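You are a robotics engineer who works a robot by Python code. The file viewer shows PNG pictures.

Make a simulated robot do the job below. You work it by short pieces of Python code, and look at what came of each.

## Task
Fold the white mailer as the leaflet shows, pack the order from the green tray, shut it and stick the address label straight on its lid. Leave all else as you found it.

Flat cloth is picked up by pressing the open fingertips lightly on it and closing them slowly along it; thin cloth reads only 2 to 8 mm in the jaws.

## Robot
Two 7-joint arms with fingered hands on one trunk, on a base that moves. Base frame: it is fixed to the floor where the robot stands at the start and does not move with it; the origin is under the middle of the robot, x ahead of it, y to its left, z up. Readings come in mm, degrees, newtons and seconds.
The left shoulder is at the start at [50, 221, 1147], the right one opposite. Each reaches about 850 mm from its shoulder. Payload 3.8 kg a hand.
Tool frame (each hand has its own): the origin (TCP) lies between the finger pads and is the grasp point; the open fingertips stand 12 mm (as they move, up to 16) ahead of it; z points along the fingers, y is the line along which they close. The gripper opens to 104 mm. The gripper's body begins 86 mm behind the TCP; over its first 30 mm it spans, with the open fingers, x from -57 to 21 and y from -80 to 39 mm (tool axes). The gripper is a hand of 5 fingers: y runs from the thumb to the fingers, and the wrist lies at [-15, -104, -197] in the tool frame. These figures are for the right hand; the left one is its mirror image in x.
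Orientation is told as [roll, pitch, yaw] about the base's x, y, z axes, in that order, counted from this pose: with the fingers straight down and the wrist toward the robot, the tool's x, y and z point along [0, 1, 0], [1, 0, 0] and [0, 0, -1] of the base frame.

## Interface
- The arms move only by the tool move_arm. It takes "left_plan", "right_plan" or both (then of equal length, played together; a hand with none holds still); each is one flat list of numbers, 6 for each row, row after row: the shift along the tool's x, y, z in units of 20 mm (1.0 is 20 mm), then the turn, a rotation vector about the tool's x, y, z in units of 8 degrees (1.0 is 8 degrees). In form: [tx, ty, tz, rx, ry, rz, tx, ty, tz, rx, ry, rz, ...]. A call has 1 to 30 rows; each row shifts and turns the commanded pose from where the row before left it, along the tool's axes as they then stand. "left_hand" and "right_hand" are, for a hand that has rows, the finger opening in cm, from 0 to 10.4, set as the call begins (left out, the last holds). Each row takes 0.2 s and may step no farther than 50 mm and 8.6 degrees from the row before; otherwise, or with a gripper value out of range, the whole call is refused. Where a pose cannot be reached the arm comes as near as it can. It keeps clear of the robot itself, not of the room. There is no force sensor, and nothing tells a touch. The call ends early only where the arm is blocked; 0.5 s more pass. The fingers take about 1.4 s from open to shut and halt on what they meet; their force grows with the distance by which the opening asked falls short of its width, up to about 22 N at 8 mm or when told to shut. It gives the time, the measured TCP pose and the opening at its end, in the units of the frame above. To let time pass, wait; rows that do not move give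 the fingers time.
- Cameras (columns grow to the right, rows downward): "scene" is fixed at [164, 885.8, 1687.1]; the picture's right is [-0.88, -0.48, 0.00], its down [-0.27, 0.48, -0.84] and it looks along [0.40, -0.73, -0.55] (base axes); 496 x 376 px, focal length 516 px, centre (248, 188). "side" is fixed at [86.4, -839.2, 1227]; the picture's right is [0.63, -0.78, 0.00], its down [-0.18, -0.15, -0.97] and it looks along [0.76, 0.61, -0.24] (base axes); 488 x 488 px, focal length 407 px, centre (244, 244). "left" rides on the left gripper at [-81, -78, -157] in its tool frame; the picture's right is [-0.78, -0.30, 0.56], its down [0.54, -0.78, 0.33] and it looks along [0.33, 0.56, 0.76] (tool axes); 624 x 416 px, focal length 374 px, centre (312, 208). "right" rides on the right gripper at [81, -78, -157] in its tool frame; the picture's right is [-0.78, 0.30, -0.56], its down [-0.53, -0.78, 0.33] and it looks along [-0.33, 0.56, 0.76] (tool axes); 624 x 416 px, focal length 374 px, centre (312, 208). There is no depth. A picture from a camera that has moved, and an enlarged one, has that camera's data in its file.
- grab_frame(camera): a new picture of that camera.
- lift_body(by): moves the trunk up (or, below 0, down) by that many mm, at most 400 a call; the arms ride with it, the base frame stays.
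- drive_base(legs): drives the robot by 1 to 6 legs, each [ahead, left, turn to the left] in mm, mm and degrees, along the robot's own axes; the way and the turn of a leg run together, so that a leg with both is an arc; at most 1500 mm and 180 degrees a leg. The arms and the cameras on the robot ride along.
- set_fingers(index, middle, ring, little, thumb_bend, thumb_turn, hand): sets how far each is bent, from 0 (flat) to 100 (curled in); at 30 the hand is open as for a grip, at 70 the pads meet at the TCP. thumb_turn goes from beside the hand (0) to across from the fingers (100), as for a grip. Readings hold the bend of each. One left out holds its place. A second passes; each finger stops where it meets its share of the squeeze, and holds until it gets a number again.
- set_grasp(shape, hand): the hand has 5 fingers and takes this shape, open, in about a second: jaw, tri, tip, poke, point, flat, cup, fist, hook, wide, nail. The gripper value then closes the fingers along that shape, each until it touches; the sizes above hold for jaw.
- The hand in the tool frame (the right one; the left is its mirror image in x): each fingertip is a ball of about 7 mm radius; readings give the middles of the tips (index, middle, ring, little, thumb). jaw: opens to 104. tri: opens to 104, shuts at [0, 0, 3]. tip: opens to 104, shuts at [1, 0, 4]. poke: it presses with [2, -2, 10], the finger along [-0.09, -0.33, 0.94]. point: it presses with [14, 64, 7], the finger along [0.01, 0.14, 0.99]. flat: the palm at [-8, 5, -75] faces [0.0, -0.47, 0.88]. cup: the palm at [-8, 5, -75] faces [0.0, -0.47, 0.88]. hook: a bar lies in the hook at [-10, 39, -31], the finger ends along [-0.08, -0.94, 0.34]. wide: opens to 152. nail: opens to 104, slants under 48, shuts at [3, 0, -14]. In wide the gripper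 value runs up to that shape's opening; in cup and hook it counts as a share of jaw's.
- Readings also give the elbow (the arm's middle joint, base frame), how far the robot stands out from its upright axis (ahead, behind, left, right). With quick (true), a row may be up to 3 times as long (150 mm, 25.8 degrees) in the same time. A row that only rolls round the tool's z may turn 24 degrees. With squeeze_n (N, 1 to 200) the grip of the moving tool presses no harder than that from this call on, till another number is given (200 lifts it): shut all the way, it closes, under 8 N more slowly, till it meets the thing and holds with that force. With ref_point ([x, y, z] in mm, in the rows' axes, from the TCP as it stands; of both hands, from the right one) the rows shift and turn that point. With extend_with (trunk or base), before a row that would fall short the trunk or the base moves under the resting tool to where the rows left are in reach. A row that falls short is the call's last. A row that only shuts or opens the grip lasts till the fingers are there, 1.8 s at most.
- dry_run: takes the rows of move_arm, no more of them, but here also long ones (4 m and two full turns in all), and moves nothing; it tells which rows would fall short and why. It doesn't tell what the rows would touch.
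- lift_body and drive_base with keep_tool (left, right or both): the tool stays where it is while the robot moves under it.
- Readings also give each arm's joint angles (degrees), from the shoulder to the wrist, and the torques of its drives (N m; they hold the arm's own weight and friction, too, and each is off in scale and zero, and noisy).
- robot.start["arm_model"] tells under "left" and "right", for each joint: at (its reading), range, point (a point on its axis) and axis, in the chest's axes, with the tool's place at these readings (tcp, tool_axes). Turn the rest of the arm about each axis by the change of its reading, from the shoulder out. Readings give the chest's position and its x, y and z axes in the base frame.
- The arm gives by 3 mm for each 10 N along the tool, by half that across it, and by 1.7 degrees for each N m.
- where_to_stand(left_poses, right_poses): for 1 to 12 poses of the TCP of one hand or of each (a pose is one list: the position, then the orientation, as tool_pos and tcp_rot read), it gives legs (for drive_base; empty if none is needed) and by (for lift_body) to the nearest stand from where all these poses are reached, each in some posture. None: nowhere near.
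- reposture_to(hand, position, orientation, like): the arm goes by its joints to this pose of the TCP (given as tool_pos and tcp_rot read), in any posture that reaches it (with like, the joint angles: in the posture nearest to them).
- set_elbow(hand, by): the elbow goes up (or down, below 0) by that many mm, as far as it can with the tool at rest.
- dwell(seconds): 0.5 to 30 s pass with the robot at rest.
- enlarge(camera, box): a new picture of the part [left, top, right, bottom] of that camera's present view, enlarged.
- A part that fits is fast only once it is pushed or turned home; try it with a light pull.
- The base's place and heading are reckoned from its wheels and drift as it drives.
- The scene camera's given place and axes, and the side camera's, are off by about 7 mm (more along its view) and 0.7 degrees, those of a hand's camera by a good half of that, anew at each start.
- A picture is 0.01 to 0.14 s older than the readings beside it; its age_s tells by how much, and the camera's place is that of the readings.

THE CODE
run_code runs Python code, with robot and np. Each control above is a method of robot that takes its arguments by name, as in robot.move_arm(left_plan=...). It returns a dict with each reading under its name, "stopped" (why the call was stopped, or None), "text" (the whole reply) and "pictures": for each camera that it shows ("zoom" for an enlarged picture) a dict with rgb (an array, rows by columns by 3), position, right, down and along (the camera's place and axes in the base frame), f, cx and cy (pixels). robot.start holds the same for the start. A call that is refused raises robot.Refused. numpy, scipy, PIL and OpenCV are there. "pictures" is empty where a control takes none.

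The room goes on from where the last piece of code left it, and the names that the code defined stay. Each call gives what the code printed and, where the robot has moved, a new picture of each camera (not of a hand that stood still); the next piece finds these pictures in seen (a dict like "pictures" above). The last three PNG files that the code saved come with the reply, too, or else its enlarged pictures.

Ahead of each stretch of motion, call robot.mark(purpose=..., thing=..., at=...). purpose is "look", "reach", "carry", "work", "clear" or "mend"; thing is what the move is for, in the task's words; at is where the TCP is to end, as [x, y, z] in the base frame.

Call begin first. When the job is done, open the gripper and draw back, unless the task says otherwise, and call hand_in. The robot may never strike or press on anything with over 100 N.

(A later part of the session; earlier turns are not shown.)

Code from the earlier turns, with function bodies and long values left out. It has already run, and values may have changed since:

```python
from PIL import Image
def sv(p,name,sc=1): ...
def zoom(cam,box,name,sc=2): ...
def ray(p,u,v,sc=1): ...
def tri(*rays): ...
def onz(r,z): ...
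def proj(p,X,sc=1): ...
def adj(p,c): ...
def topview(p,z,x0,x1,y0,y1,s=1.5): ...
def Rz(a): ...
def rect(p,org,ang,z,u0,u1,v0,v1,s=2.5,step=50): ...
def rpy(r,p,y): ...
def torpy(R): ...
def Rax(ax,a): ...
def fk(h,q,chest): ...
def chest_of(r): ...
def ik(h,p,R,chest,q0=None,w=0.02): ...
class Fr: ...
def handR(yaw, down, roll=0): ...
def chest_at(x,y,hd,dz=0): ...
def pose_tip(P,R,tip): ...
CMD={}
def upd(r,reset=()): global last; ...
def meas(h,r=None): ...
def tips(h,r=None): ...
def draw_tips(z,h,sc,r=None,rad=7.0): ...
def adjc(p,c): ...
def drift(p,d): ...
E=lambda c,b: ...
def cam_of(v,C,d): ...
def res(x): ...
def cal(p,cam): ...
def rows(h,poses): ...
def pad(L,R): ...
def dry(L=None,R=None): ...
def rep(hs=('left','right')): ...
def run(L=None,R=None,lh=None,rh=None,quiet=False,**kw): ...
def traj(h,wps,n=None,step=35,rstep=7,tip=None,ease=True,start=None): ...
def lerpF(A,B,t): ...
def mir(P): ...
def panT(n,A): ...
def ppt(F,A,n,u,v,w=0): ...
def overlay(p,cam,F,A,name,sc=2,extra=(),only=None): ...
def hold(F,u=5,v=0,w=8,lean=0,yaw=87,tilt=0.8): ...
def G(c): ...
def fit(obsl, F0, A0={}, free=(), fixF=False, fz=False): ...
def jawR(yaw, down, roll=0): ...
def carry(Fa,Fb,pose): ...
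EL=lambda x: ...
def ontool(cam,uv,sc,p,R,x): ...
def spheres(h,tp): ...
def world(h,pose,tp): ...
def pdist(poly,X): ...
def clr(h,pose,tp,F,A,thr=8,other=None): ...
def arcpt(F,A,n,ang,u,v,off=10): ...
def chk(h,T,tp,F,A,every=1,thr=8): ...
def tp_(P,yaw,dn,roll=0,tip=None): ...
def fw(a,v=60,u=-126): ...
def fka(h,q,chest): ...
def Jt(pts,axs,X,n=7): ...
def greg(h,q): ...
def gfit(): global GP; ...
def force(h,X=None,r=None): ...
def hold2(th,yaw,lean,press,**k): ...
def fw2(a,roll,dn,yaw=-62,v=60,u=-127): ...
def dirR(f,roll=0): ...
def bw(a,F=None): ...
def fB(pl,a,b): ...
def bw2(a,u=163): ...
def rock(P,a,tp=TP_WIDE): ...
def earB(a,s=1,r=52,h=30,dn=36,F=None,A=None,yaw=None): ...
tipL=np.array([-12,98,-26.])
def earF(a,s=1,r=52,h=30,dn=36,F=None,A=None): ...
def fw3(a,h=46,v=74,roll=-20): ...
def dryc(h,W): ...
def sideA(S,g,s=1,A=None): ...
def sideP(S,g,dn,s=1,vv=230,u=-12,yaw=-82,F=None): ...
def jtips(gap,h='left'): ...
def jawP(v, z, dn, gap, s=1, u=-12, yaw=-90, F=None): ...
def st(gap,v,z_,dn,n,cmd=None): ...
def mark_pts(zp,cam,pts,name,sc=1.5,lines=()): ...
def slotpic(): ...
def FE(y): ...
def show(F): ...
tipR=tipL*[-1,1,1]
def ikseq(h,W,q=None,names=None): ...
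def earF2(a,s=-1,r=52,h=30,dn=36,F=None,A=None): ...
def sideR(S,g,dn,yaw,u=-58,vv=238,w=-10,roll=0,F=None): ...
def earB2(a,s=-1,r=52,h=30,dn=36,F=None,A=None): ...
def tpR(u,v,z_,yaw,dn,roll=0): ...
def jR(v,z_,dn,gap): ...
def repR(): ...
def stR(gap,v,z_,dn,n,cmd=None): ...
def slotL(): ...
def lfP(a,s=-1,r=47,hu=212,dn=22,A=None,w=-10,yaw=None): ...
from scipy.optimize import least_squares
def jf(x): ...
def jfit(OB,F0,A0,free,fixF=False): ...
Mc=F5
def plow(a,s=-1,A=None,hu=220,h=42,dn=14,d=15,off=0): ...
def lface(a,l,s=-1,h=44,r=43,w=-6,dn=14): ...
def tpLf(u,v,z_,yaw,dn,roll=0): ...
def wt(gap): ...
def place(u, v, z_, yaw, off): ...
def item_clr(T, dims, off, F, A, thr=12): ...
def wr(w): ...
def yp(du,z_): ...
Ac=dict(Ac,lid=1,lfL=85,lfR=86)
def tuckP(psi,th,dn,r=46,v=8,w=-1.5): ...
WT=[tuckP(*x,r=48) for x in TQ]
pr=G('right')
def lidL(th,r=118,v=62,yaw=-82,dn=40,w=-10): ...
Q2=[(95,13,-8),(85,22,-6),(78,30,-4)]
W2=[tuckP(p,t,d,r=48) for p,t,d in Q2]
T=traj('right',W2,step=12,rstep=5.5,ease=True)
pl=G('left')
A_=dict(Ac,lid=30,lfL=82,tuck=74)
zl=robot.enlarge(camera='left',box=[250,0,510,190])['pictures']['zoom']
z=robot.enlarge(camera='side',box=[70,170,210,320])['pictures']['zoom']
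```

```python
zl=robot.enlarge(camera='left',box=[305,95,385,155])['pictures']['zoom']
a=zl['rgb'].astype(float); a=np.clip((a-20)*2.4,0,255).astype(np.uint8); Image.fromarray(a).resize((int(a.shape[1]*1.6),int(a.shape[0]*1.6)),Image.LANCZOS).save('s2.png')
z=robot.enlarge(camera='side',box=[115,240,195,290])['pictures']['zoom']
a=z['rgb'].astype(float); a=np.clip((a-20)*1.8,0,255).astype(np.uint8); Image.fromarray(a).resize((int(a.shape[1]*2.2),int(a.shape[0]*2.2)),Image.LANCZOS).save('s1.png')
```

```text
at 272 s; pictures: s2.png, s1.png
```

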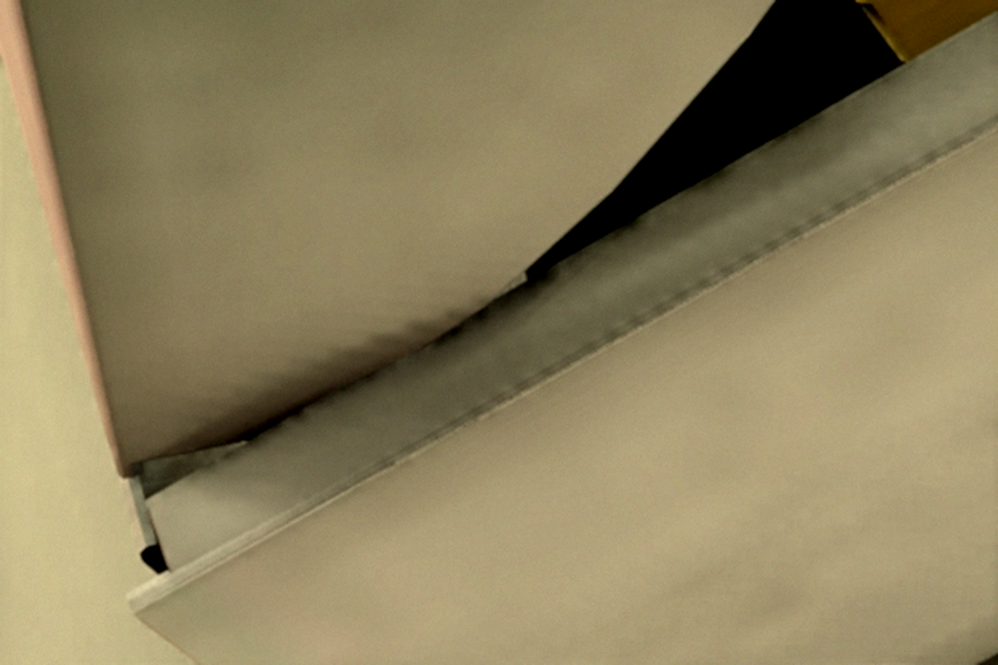

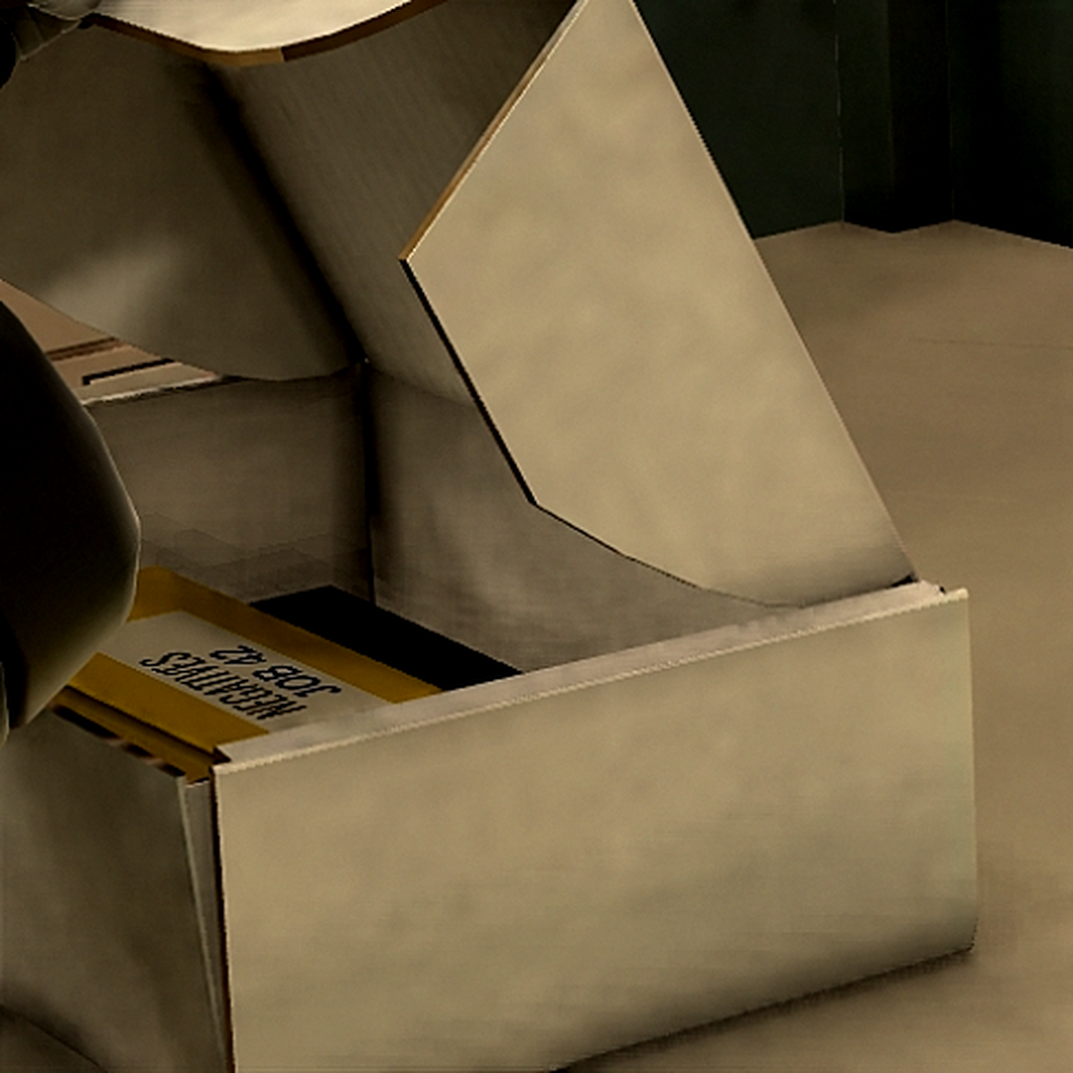

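```python
def lidL(th,r=112,v=55,yaw=-80,dn=52,w=-10):
    return pose_tip(ppt(Mc,dict(Ac,lid=th),'lid',142.5+r,v,w),handR(Mc.ang+yaw,dn,0),tipL)
WR=[tuckP(73,37,-2,r=48),tuckP(68,44,2,r=48)]
WLs=[tpLf(42,95,186,-80,44),lidL(44,w=-24,v=60),lidL(44,w=-9.5)]
TL=traj('left',WLs,step=22,tip=tipL); TR=traj('right',WR,n=len(TL)-2)
print(len(TL),len(TR))
ths=list(np.linspace(30,44,len(TR)))+[44,44]
chk('left',TL,last['left_fingertips'],Mc,lambda i:dict(Ac,lid=ths[i],tuck=72))
dry(TL,TR)
for w in TL: print(Mc.inv(w[0]+w[1]@tipL).round(0),end=' ')
```

```text
7 5
6 ['lid:index 4', 'lid:index_tip -1']
7 rows: every row is in reach
left fingertips at the last pose, as now bent (base frame): [[716.0, 63.0, 1012.0], [739.0, 144.0, 1085.0], [753.0, 144.0, 1090.0], [765.0, 142.0, 1094.0], [729.0, 184.0, 1036.0]]
right fingertips at the last pose, as now bent (base frame): [[633.0, 32.0, 1019.0], [630.0, 20.0, 1020.0], [624.0, 3.0, 1019.0], [607.0, -9.0, 1018.0], [631.0, 29.0, 1007.0]]
[ 51. 148. 190.] [ 49. 126. 189.] [ 45. 106. 187.] [ 39.  88. 184.] [ 29.  70. 176.] [ 16.  58. 166.] [  8.  55. 159.]
at 272 s; pictures: scene, side
```

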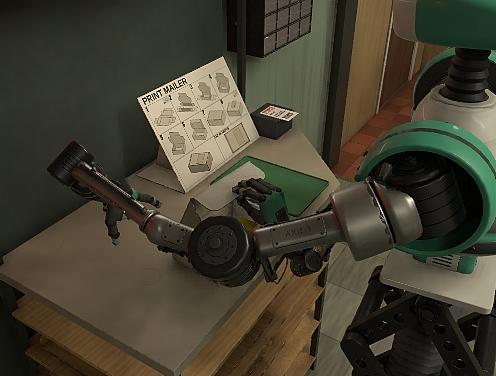

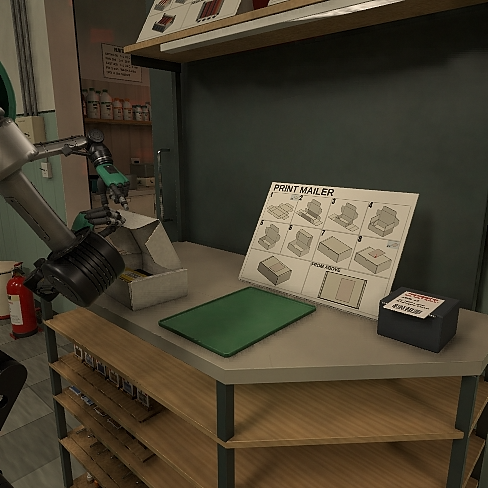

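```python
robot.mark(purpose='work',thing='mailer lid',at=[float(x) for x in TR[-1][0]])
r=run(L=TL,R=TR)
print(force('right',np.array([0,0,3.])),force('left',tipL))
pl=G('left')
A_=dict(Ac,lid=44,lfL=86,tuck=66)
overlay(pl,'left',Mc,A_,'s3.png',sc=1.5,only=['lid','tuck','lfL','SL','IL','F','SR'])
z=robot.enlarge(camera='side',box=[70,170,210,320])['pictures']['zoom']
overlay(z,'side',Mc,A_,'s1.png',sc=1.6,only=['lid','tuck','lfR','SR','F'])
sv(pl,'s2.png',1.5)
```

```text
t 273.3 chest [204.1, 8.3, 1283.5]
left pos [ 727.9  159.7 1027.5] rpy [  0.   24.3 -90.5] err [ 2.  -2.5 -0.1] [ 0.3 -0.   0.3] gap 109.8 
   q [64.0, 29.5, -54.2, 81.7, 72.2, -97.7, -49.0] tq [17.33, -1.94, 5.62, 2.66, 0.07, -0.27, -0.12] elb [477.3, 357.9, 1174.8] 
   tips [[-12.1, 95.9, -24.6], [10.1, -7.7, -58.3], [23.0, -9.7, -63.3], [36.2, -9.6, -66.7], [-0.3, -25.1, 3.1]]
right pos [ 624.6   30.7 1018.6] rpy [  2.8 -89.  -13.6] err [-3.1  0.2  4.2] [-0.1 -1.  -0. ] gap 0.1 
   q [26.0, 14.5, -87.4, 88.6, -99.0, -100.1, 99.3] tq [4.38, 0.96, 6.07, 3.58, 0.95, 0.41, -0.04] elb [368.9, -256.1, 1018.5] 
   tips [[1.7, 5.2, 4.1], [-10.6, 5.5, 2.8], [-27.8, 5.0, 0.3], [-42.9, 1.6, -13.2], [-1.2, -9.1, 2.8]]
[ 4.   0.5 -6.6] [0.4 0.6 0.6]
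at 273 s; pictures: scene, right, left, side, s3.png, s1.png, s2.png
```

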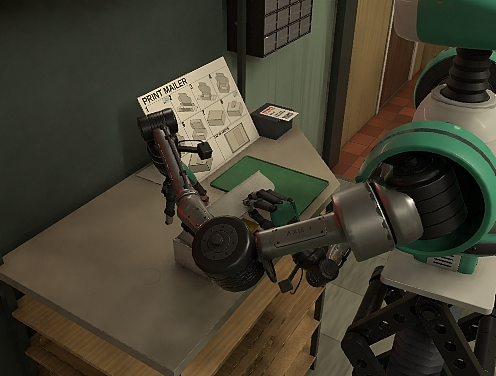

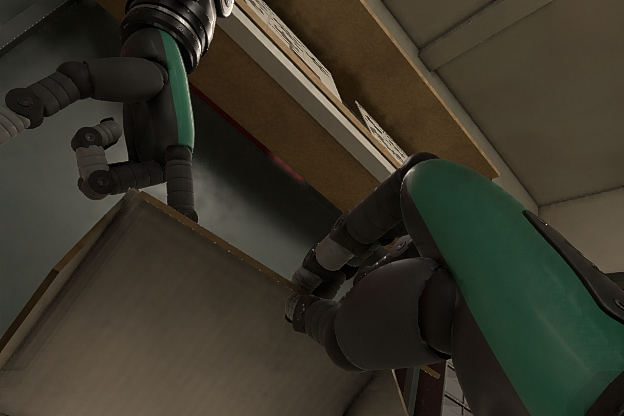

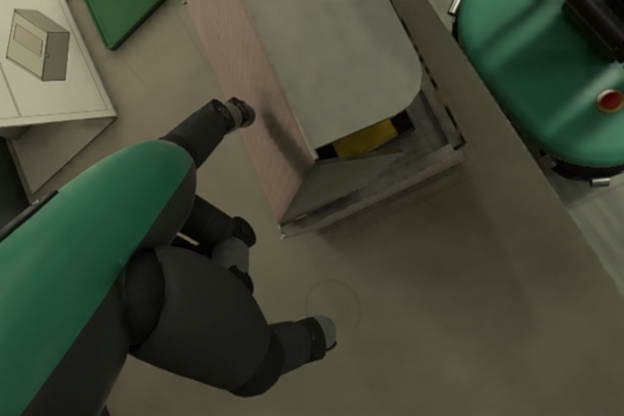

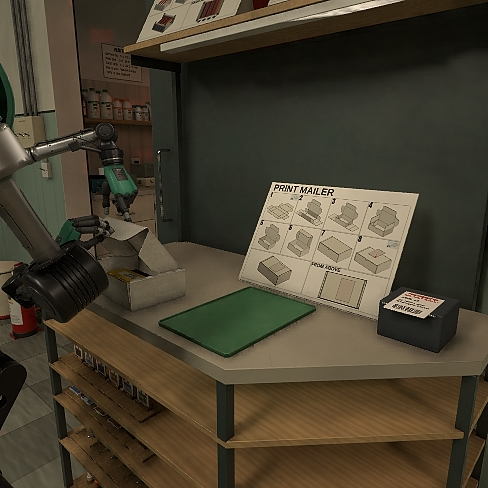

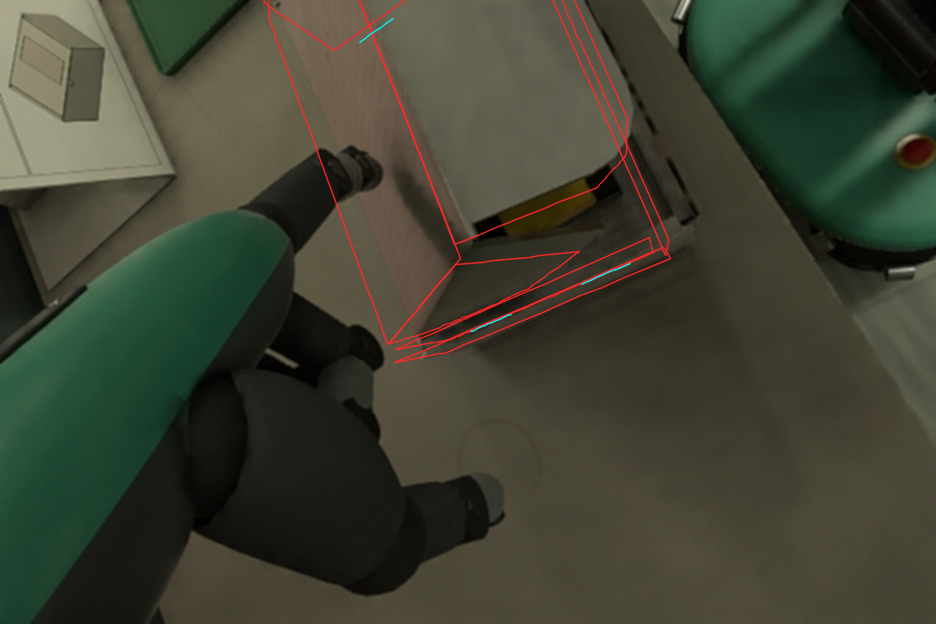

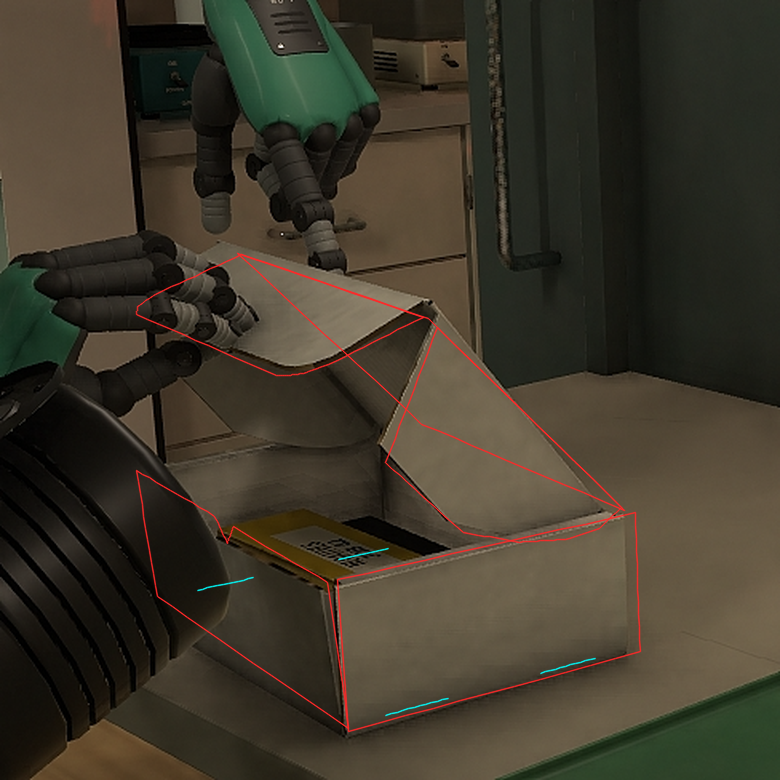

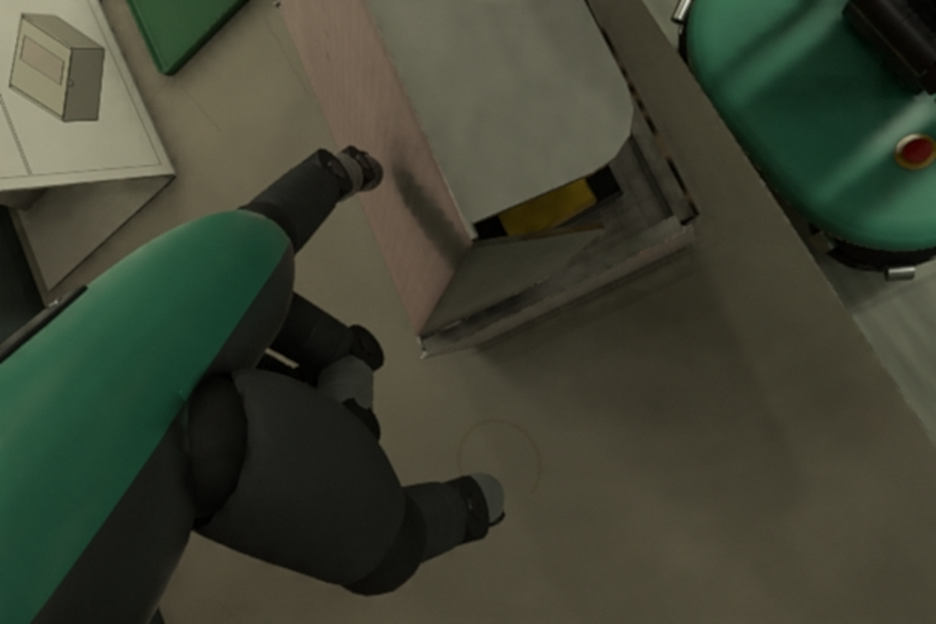

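```python
def bz(cam,box,name,gain=2.0,off=20,sc=1.6):
    z=robot.enlarge(camera=cam,box=box)['pictures']['zoom']
    a=np.clip((z['rgb'].astype(float)-off)*gain,0,255).astype(np.uint8); Image.fromarray(a).resize((int(a.shape[1]*sc),int(a.shape[0]*sc)),Image.LANCZOS).save(name); return z
zl=bz('left',[270,130,420,250],'s2.png',2.2)
zs=bz('side',[105,235,195,315],'s1.png',1.8,sc=2.2)
zr=bz('right',[0,180,240,416],'s3.png',2.2)
```

```text
at 273 s; pictures: s2.png, s1.png, s3.png
```

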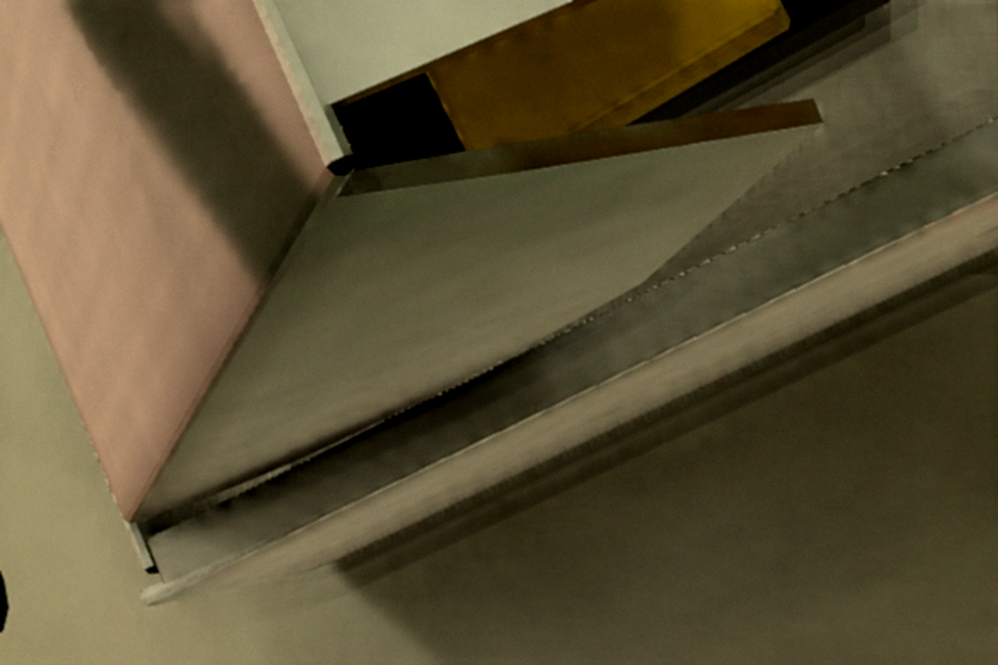

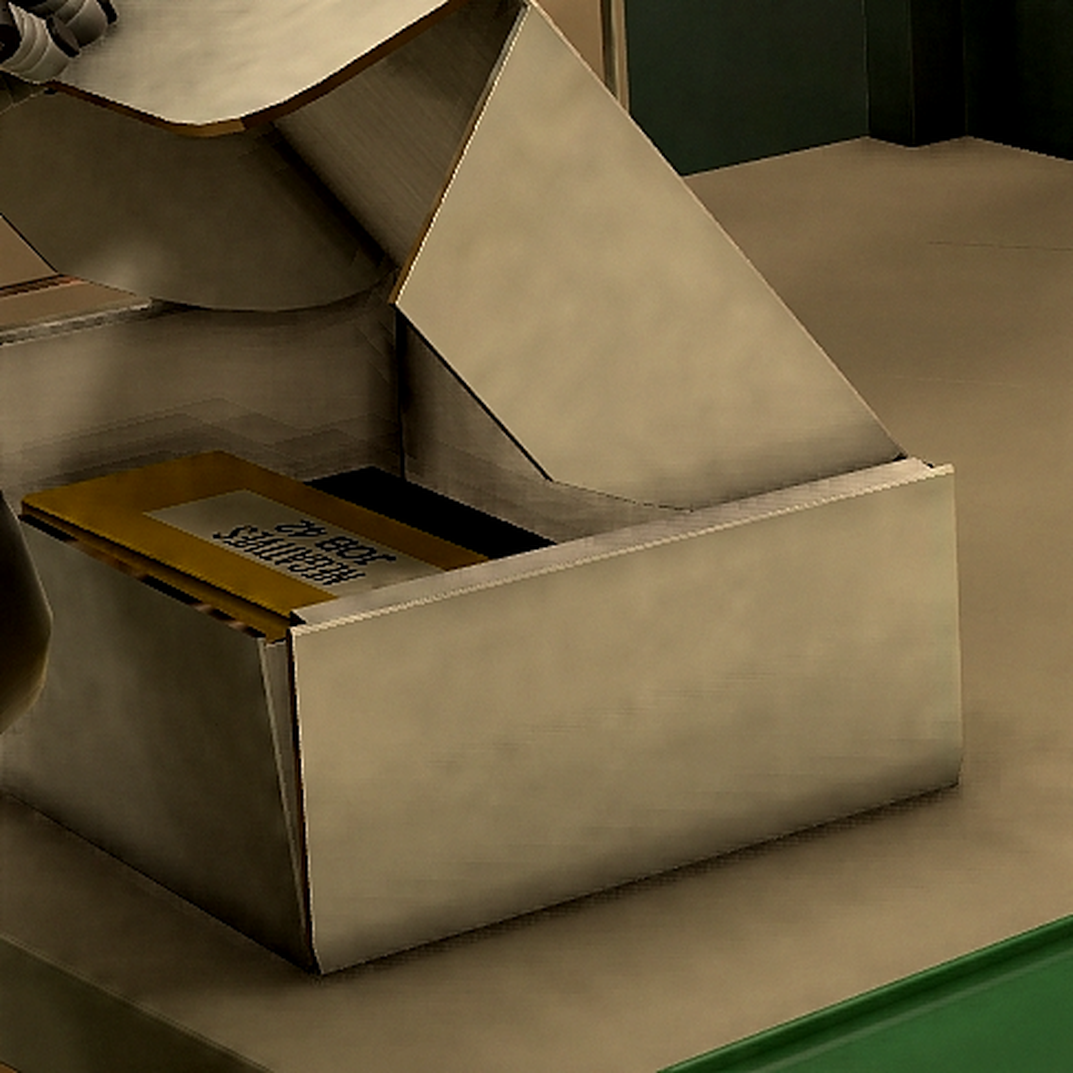

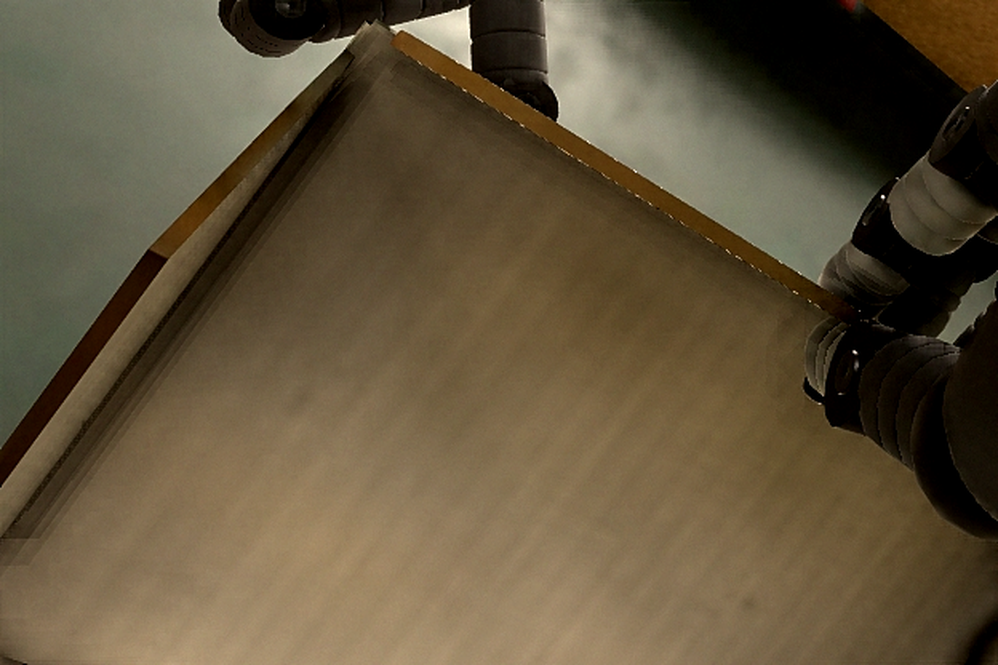

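```python
OB=[(zl,'left',1.6,'lid',(142.5,105,-2),(132,520)),(zl,'left',1.6,'lid',(286,105,-3),(327,168)),(zl,'left',1.6,'lfL',(260,165,-2),(821,122)),(zl,'left',1.6,'SL',(75,186.5,-2),(143,598)),
(pl,'left',1.5,'SL',(-76,186.5,-2),(693,229)),(pl,'left',1.5,'tuck',(288,100,-2),(471,222)),(pl,'left',1.5,'F',(-144,113.5,-1),(695,213)),
(zs,'side',2.2,'SR',(75,-186.5,-2),(953,466)),(zs,'side',2.2,'SR',(-76,-186.5,-2),(292,630)),(zs,'side',2.2,'SR',(-76,-115,-2),(320,973)),(zs,'side',2.2,'SR',(75,-115,-2),(958,783)),
(zs,'side',2.2,'lfR',(260,-165,-2),(398,303)),(zs,'side',2.2,'lfR',(207,-165,-2),(551,480)),(zs,'side',2.2,'lfR',(281,-105,-2),(527,2)),(zs,'side',2.2,'tuck',(352,-83,0),(190,138)),(zs,'side',2.2,'F',(-144,-113.5,-1),(260,638)),
(zr,'right',1.6,'lfL',(260,165,-1),(157,252)),(zr,'right',1.6,'lid',(287,105,-1),(372,22))]
res=jfit(OB,Mc,dict(Ac,lid=40,tuck=70,lfL=85),['lid','tuck','lfL','lfR','F'])
print(res)
```

```text
F [682.5  10.7] -7.6 {'lid': 40.0, 'tuck': 75.1, 'lfL': 86.1, 'lfR': 91.0, 'F': 87.3} res [-21.  12. -10.   3.  15.   4.  16.   9.   8.  -7.   3.  -3.   7.  -2.   0.  -2.  -5.  -1.  -8.  12.   7.   4.  -5.   3.   4.  -0.  12.   4.  -9.
   4.   2.  -6.   8.   7.  12.   8.]
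(<Fr object at 0x7fb53731acf0>, {'F': np.float64(87.26045639241036), 'B': 88, 'lid': np.float64(40.01078561279809), 'eBL': 90, 'eFL': 90, 'SL': 90, 'stL': 85, 'IL': 95, 'eBR': 90, 'eFR': 90, 'SR': 90, 'stR': 85, 'IR': 95, 'lfR': np.float64(90.97673568407816), 'lfL': np.float64(86.12076227530687), 'tuck': np.float64(75.14341140641392)})
at 273 s; pictures: none, as the robot has not moved
```

```python
def jfit2(OB,F0,A0,free,geo=(),verbose=True,pri=None):
    # residuals in mm; geo: list of (panel, name) hinge shifts
    import copy
    def un(x):
        F=Fr(*x[:3]); A=dict(A0,**dict(zip(free,x[3:3+len(free)]))); return F,A,x[3+len(free):]
    x0=np.r_[F0.o[:2],F0.ang,[A0.get(k,0) for k in free],np.zeros(len(geo))]
    def f(x):
        F,A,g=un(x); out=[]; G_=dict(zip(geo,g))
        for p,c,sc,n,uvw,px in OB:
            q=cal(p,c); X=ppt(F,A,n,*uvw)
            if n in('lid','tuck','lfL','lfR'):
                X=X+F.R@np.array([G_.get('hu',0),G_.get('hv',0),G_.get('hz',0)])
                d=ppt(F,A,'lid',200,0,0)-ppt(F,A,'lid',199,0,0)
                if n=='tuck' or (n=='lid' and uvw[0]>280): X=X+d*G_.get('ll',0)
                if n=='tuck' and uvw[0]>330: X=X+(ppt(F,A,'tuck',301,0,0)-ppt(F,A,'tuck',300,0,0))*G_.get('tl',0)
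            dep=(X-q['position'])@q['along']
            out.append((proj(q,X,sc)-px)/sc/q['f']*dep*(0.6 if c in('side','scene') else 1))
        return np.concatenate(out+[(x-x0)[:3+len(free)]*1e-3,g*0.25])
    s=least_squares(f,x0); F,A,g=un(s.x)
    print('F',F.o[:2].round(1),round(F.ang,1),{k:round(float(A[k]),1) for k in free},dict(zip(geo,g.round(1))),'\nres',s.fun[:2*len(OB)].round(1).reshape(-1,2).tolist()); return F,A
F1,A1=jfit2(OB,Mc,dict(Ac,lid=40,tuck=70,lfL=85),['lid','tuck','lfL','lfR','F','B'])
F2,A2=jfit2(OB,Mc,dict(Ac,lid=40,tuck=70,lfL=85),['lid','tuck','lfL','lfR','F'],geo=('hu','hv','hz','ll','tl'))
def loc(n,X,F,A):
    R,t=panT(n,A); return (F.inv(X)-t)@R
for F,A in((F1,A1),(F2,A2)):
    print(loc('lid',tips('left')[0],F,A).round(1), loc('tuck',tips('right'),F,A).round(1).tolist())
```

```text
F [684.4  10.7] -8.1 {'lid': 36.1, 'tuck': 77.4, 'lfL': 86.2, 'lfR': 86.5, 'F': 87.2, 'B': 91.2} {} 
res [[-2.4, 1.0], [-1.2, 0.6], [1.9, 0.5], [-0.3, 2.2], [1.0, -0.7], [0.6, -0.7], [1.0, 1.1], [0.6, -0.4], [-0.3, -0.4], [-0.7, 1.0], [1.5, 0.5], [-0.6, 0.1], [0.5, 0.2], [0.4, -0.1], [-1.6, 0.8], [0.4, -0.9], [1.5, -0.5], [2.4, 0.6]]
F [683.9   9.8] -8.3 {'lid': 38.5, 'tuck': 78.8, 'lfL': 87.1, 'lfR': 85.0, 'F': 87.2} {'hu': np.float64(-4.5), 'hv': np.float64(1.6), 'hz': np.float64(-2.3), 'll': np.float64(1.1), 'tl': np.float64(-3.1)} 
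res [[-0.7, 1.0], [-1.2, 1.4], [1.8, 0.6], [-0.8, 1.1], [0.7, -1.3], [0.6, 0.1], [0.6, 0.6], [0.7, -0.1], [-0.6, -0.2], [-0.9, 1.3], [1.5, 0.8], [-0.6, 0.5], [0.2, 1.0], [0.4, 0.5], [-0.3, 0.1], [0.2, -0.8], [1.2, 0.1], [1.6, 0.5]]
[242.6  55.3 -14.7] [[330.7, 12.9, -5.7], [332.3, 0.7, -6.8], [335.5, -16.4, -7.7], [349.7, -30.8, -10.8], [338.2, 10.1, 6.5]]
[245.   56.4 -10.3] [[335.9, 13.6, -7.3], [337.4, 1.4, -8.3], [340.6, -15.7, -9.3], [354.8, -30.2, -12.5], [343.5, 10.8, 4.9]]
at 273 s; pictures: none, as the robot has not moved
```

```python
Mc=F1; Ac=dict(Ac,B=90,F=87,lfL=87,lfR=88)
def tipsW(gap):
    g=gap/2+7.3
    return [[6.3,g,3.6],[-11.1,g,3.4],[-27.1,g+1,1.0],[-42.9,g+2.5,-11.8],[-0.4,-g,3.5]]
TW=tipsW(34); tipM=np.array(TW[1])
def guide(ph,psi,r,dn,v=0,w=-9.5):
    return pose_tip(ppt(Mc,dict(Ac,lid=ph,tuck=psi),'tuck',287+r,v,w),jawR(Mc.ang,dn),tipM)
def lidP(ph,v=57,dn=52,w=-9.5,r0=102):
    return pose_tip(ppt(Mc,dict(Ac,lid=ph),'lid',142.5+r0-0.12*(ph-37),v,w),handR(-90.8,dn,0),tipL)
SEQ=[(38.5,76,50,3),(40.5,76,51,6),(44,80,52,10),(48,86,52,14),(52,93,51,19),(56,99,50,23),(59,103.5,48,26),(61,106,46,27)]
SEQ2=[(64,106,41,28),(68,105,33,28),(72,103,24,28)]
for s in SEQ+SEQ2:
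    g=guide(*s); l=lidP(s[0]); A=dict(Ac,lid=s[0],tuck=s[1])
    print(s,'tip',Mc.inv(ppt(Mc,A,'tuck',350,0,-3)).round(0),'fing',Mc.inv(g[0]+g[1]@tipM).round(0),'L',Mc.inv(l[0]+l[1]@tipL).round(0),clr('right',g,TW,Mc,A,6,world('left',l,last['left_fingertips'])))
print(Mc.inv(tips('left')[0]),Mc.inv(tips('right')[1]))
ch=chest_of(last); ikseq('right',[guide(*s) for s in SEQ+SEQ2])
```

```text
(38.5, 76, 50, 3) tip [-75.  -0. 159.] fing [-66.   0. 170.] L [ 18.  57. 155.] ['tuck:index_tip -1', 'tuck:middle_tip -1', 'tuck:ring_tip 1']
(40.5, 76, 51, 6) tip [-78.   0. 153.] fing [-70.  -0. 165.] L [ 15.  57. 152.] ['tuck:index_tip -1', 'tuck:middle_tip -1', 'tuck:ring_tip 2']
(44, 80, 52, 10) tip [-81.   0. 140.] fing [-75.  -0. 152.] L [ 10.  57. 148.] ['tuck:index_tip -1', 'tuck:middle_tip -1', 'tuck:ring_tip 2']
(48, 86, 52, 14) tip [-81.   0. 124.] fing [-78.   0. 136.] L [  5.  57. 143.] ['tuck:index_tip -1', 'tuck:middle_tip -1', 'tuck:ring_tip 2']
(52, 93, 51, 19) tip [-79.  -0. 108.] fing [-77.  -0. 122.] L [  0.  57. 138.] ['F:thumb_tip 6', 'tuck:index_tip -1', 'tuck:middle_tip -0', 'tuck:ring_tip 2']
(56, 99, 50, 23) tip [-76.   0.  94.] fing [-76.   0. 109.] L [ -4.  57. 133.] ['tuck:index 5', 'tuck:index_tip -1', 'tuck:middle 4', 'tuck:middle_tip -1', 'tuck:ring_tip 2']
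(59, 103.5, 48, 26) tip [-72.  -0.  84.] fing [-74.   0. 101.] L [ -7.  57. 128.] ['tuck:index 4', 'tuck:index_tip -1', 'tuck:middle 2', 'tuck:middle_tip -1', 'tuck:ring_tip 2']
(61, 106, 46, 27) tip [-70.  -0.  78.] fing [-72.  -0.  96.] L [ -9.  57. 125.] ['tuck:index 3', 'tuck:index_tip -1', 'tuck:middle 1', 'tuck:middle_tip -1', 'tuck:ring 5', 'tuck:ring_tip 2']
(64, 106, 41, 28) tip [-70.  -0.  71.] fing [-73.   0.  94.] L [-11.  57. 121.] ['tuck:index 2', 'tuck:index_tip -1', 'tuck:middle 1', 'tuck:middle_tip -0', 'tuck:ring 4', 'tuck:ring_tip 1']
(68, 105, 33, 28) tip [-71.   0.  61.] fing [-74.   0.  92.] L [-14.  57. 115.] ['tuck:index 2', 'tuck:index_tip -1', 'tuck:middle -0', 'tuck:middle_tip -1', 'tuck:ring 4', 'tuck:ring_tip 1']
(72, 103, 24, 28) tip [-72.   0.  51.] fing [-75.   0.  91.] L [-17.  57. 108.] ['lid:middle 6', 'tuck:index 2', 'tuck:index_tip -1', 'tuck:middle -0', 'tuck:middle_tip -1', 'tuck:ring 3', 'tuck:ring_tip 1']
[ 23.   55.3 157.5] [-59.6   0.7 171. ]
0 [616.  32. 999.] [ 25.  16. -89.  89. -98. -99. 102.] err 0.0 sw 486
1 [611.  32. 994.] [ 24.  16. -89.  91. -97. -99. 101.] err 0.0 sw 479
2 [604.  33. 981.] [ 22.  16. -89.  92. -94. -98. 100.] err 0.0 sw 474
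3 [600.  34. 967.] [ 21.  16. -88.  92. -92. -98. 100.] err 0.0 sw 472
4 [598.  34. 953.] [ 20.  16. -87.  94. -88. -96. 100.] err 0.0 sw 467
5 [598.  34. 940.] [ 19.  17. -87.  95. -85. -95.  99.] err 0.0 sw 464
6 [599.  34. 933.] [ 18.  17. -86.  96. -83. -94.  99.] err 0.0 sw 461
7 [600.  34. 929.] [ 18.  17. -86.  96. -82. -93.  99.] err 0.0 sw 461
8 [600.  34. 927.] [ 18.  17. -85.  96. -81. -93.  99.] err 0.0 sw 460
9 [599.  34. 925.] [ 18.  17. -86.  96. -81. -93.  99.] err 0.0 sw 461
10 [597.  34. 924.] [ 18.  17. -86.  95. -81. -93.  99.] err 0.0 sw 462
at 273 s; pictures: none, as the robot has not moved
```

```python
TW=tipsW(44); tipM=np.array(TW[1])
SEQ=[(38.5,76,50,3),(40.5,76,51,7),(44,80,52,13),(48,86,52,18),(52,93,51,22),(56,99,50,25),(59,103.5,48,27),(61,106,46,28)]
TR=[guide(*s) for s in SEQ]; TL=[lidP(s[0]) for s in SEQ]
# first rows: the fingers are still opening, so lower the hand gradually
for i,k in enumerate([15,6]): TR[i]=(TR[i][0]+TR[i][1][:,1]*k,TR[i][1])
TR=[(CMD['right'][0]+np.array([0,0,-2.]),CMD['right'][1])]+TR; TL=[lidP(37.3,w=-10.5)]+TL
for s,g,l in zip([(37,77)]+SEQ,TR,TL):
    c=[x for x in clr('right',g,TW,Mc,dict(Ac,lid=s[0],tuck=s[1]),12) if 'tuck' not in x]
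    print(s,g[0].round(0),l[0].round(0),c)
dry(TL,TR)
robot.mark(purpose='work',thing='mailer lid and its tuck flap',at=[float(x) for x in TR[-1][0]])
r=run(L=TL,R=TR,rh=4.4,squeeze_n=200)
print(force('right',tipM),force('left',tipL))
pl=G('left'); pr=G('right')
A_=dict(Ac,lid=61,tuck=106)
overlay(pl,'left',Mc,A_,'s3.png',sc=1.5,only=['lid','tuck','lfL','SL','F','SR'])
z=robot.enlarge(camera='side',box=[70,190,210,330])['pictures']['zoom']
overlay(z,'side',Mc,A_,'s1.png',sc=1.8,only=['lid','tuck','lfR','SR','F'])
overlay(pr,'right',Mc,A_,'s2.png',sc=1.5,only=['lid','tuck','lfL','SL','F','SR'])
```

```text
(37, 77) [ 628.   31. 1012.] [ 726.  164. 1026.] []
(38.5, 76, 50, 3) [ 617.   32. 1009.] [ 723.  165. 1024.] []
(40.5, 76, 51, 7) [610.  32. 995.] [ 720.  165. 1021.] []
(44, 80, 52, 13) [602.  34. 977.] [ 716.  166. 1017.] []
(48, 86, 52, 18) [597.  34. 963.] [ 711.  166. 1012.] ['F:thumb_tip 11']
(52, 93, 51, 22) [595.  35. 949.] [ 706.  167. 1007.] ['F:thumb_tip 11']
(56, 99, 50, 25) [595.  35. 936.] [ 702.  168. 1002.] []
(59, 103.5, 48, 27) [597.  34. 929.] [699. 168. 997.] []
(61, 106, 46, 28) [598.  34. 925.] [697. 168. 994.] []
9 rows: every row is in reach
left fingertips at the last pose, as now bent (base frame): [[687.0, 69.0, 979.0], [710.0, 150.0, 1052.0], [724.0, 149.0, 1057.0], [736.0, 148.0, 1061.0], [700.0, 190.0, 1003.0]]
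right fingertips at the last pose, as now bent (base frame): [[604.0, 36.0, 928.0], [602.0, 24.0, 930.0], [597.0, 6.0, 929.0], [581.0, -7.0, 933.0], [597.0, 34.0, 916.0]]
t 275.6 chest [205.2, 7.9, 1283.7]
left pos [701.4 165.1 997.1] rpy [ -0.1  24.1 -90.4] err [ 4.1 -3.2  2.7] [0.1 0.1 0.4] gap 109.0 
   q [58.2, 34.0, -54.2, 89.4, 71.5, -94.8, -46.7] tq [14.9, -0.73, 5.2, 2.75, 0.11, -0.57, -0.2] elb [459.2, 378.1, 1156.3] 
   tips [[-11.8, 95.4, -22.9], [10.1, -7.7, -58.3], [23.0, -9.7, -63.3], [36.2, -9.6, -66.7], [-0.3, -25.1, 3.1]]
right pos [597.3  33.5 926.9] rpy [  0.2 -62.4  -8.1] err [-0.3 -0.7  1.8] [ 0.  -0.4  0.2] gap 44.6 
   q [16.8, 16.5, -85.0, 95.6, -82.2, -93.0, 98.8] tq [4.91, 0.01, 7.31, 5.28, -0.31, -0.04, -0.06] elb [329.6, -266.6, 1007.1] 
   tips [[7.3, 27.1, 4.7], [-11.6, 29.1, 3.5], [-28.0, 29.6, 0.2], [-42.2, 31.9, -12.2], [0.7, -30.1, 2.8]]
[ 5.4 -0.7 -1.7] [-0.6  1.  -0.5]
at 276 s; pictures: scene, right, left, side, s3.png, s1.png, s2.png
```

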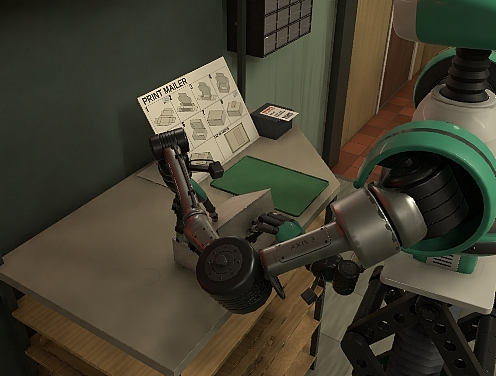

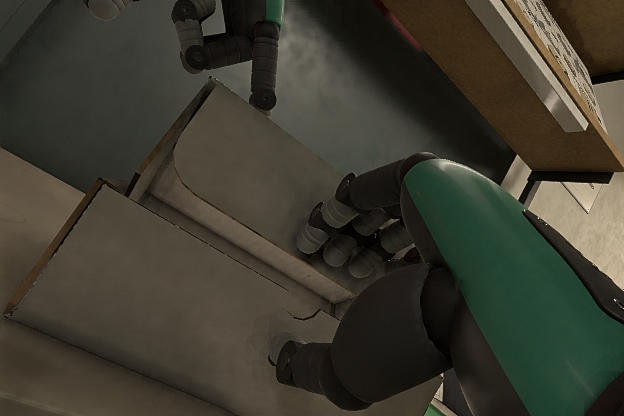

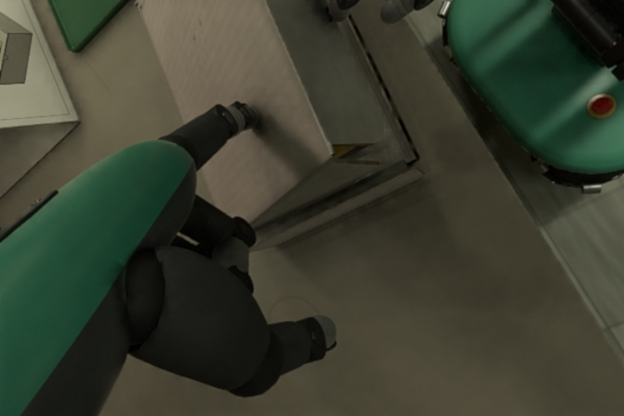

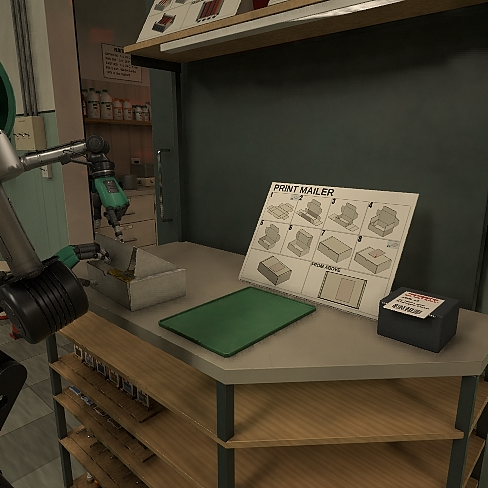

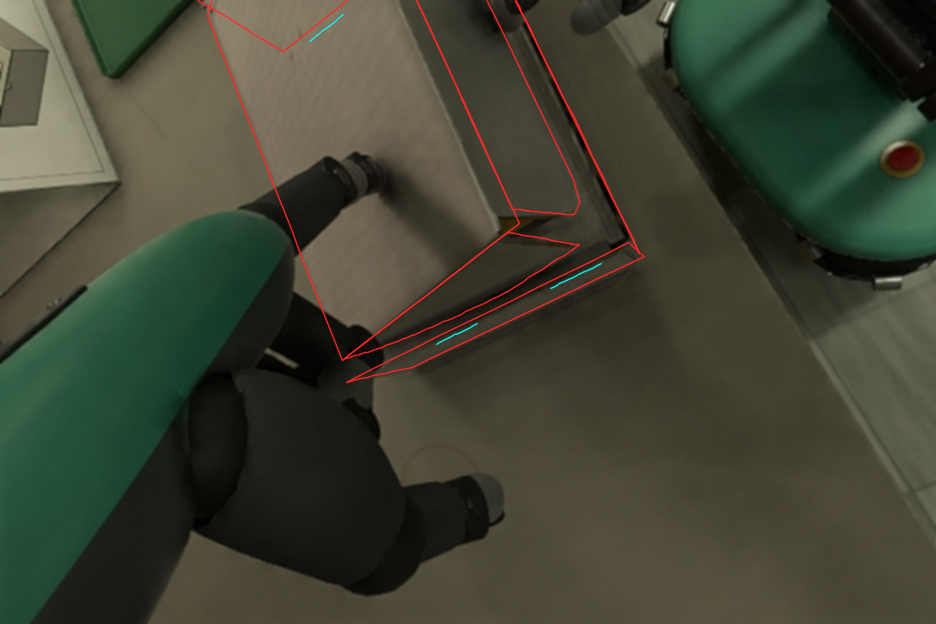

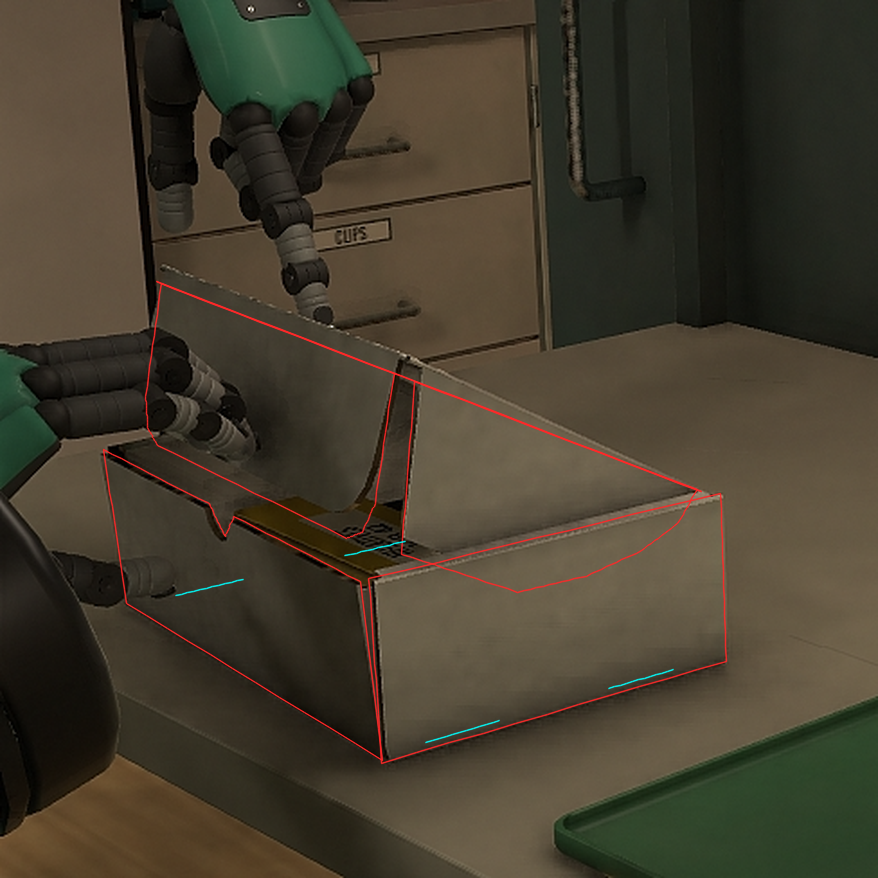

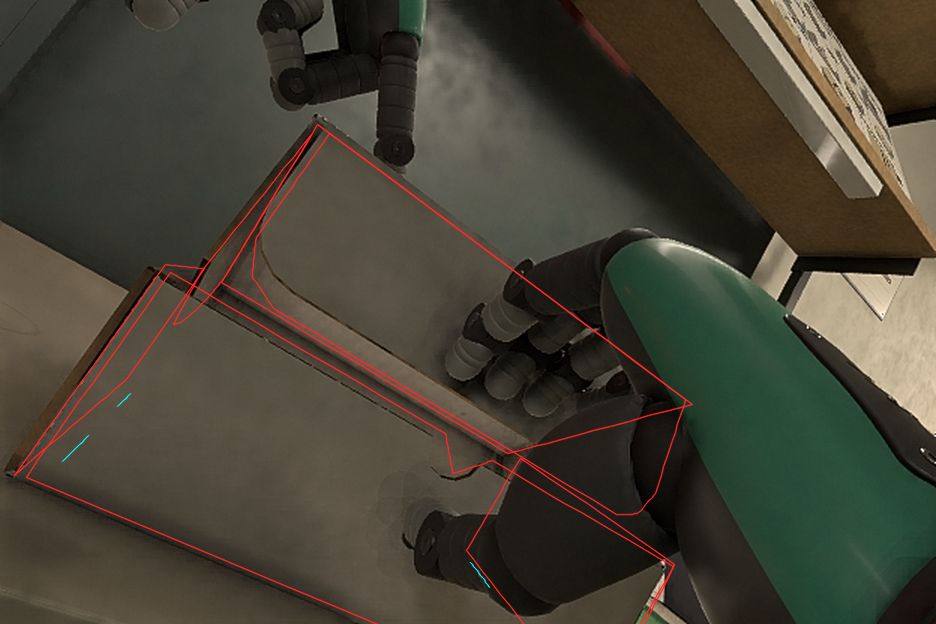

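```python
zl=bz('left',[290,20,470,200],'s2.png',2.6,15)
zs=bz('side',[80,225,160,305],'s1.png',2.2,15,sc=2.2)
zr=bz('right',[80,60,380,330],'s3.png',2.2,15)
```

```text
at 276 s; pictures: s2.png, s1.png, s3.png
```

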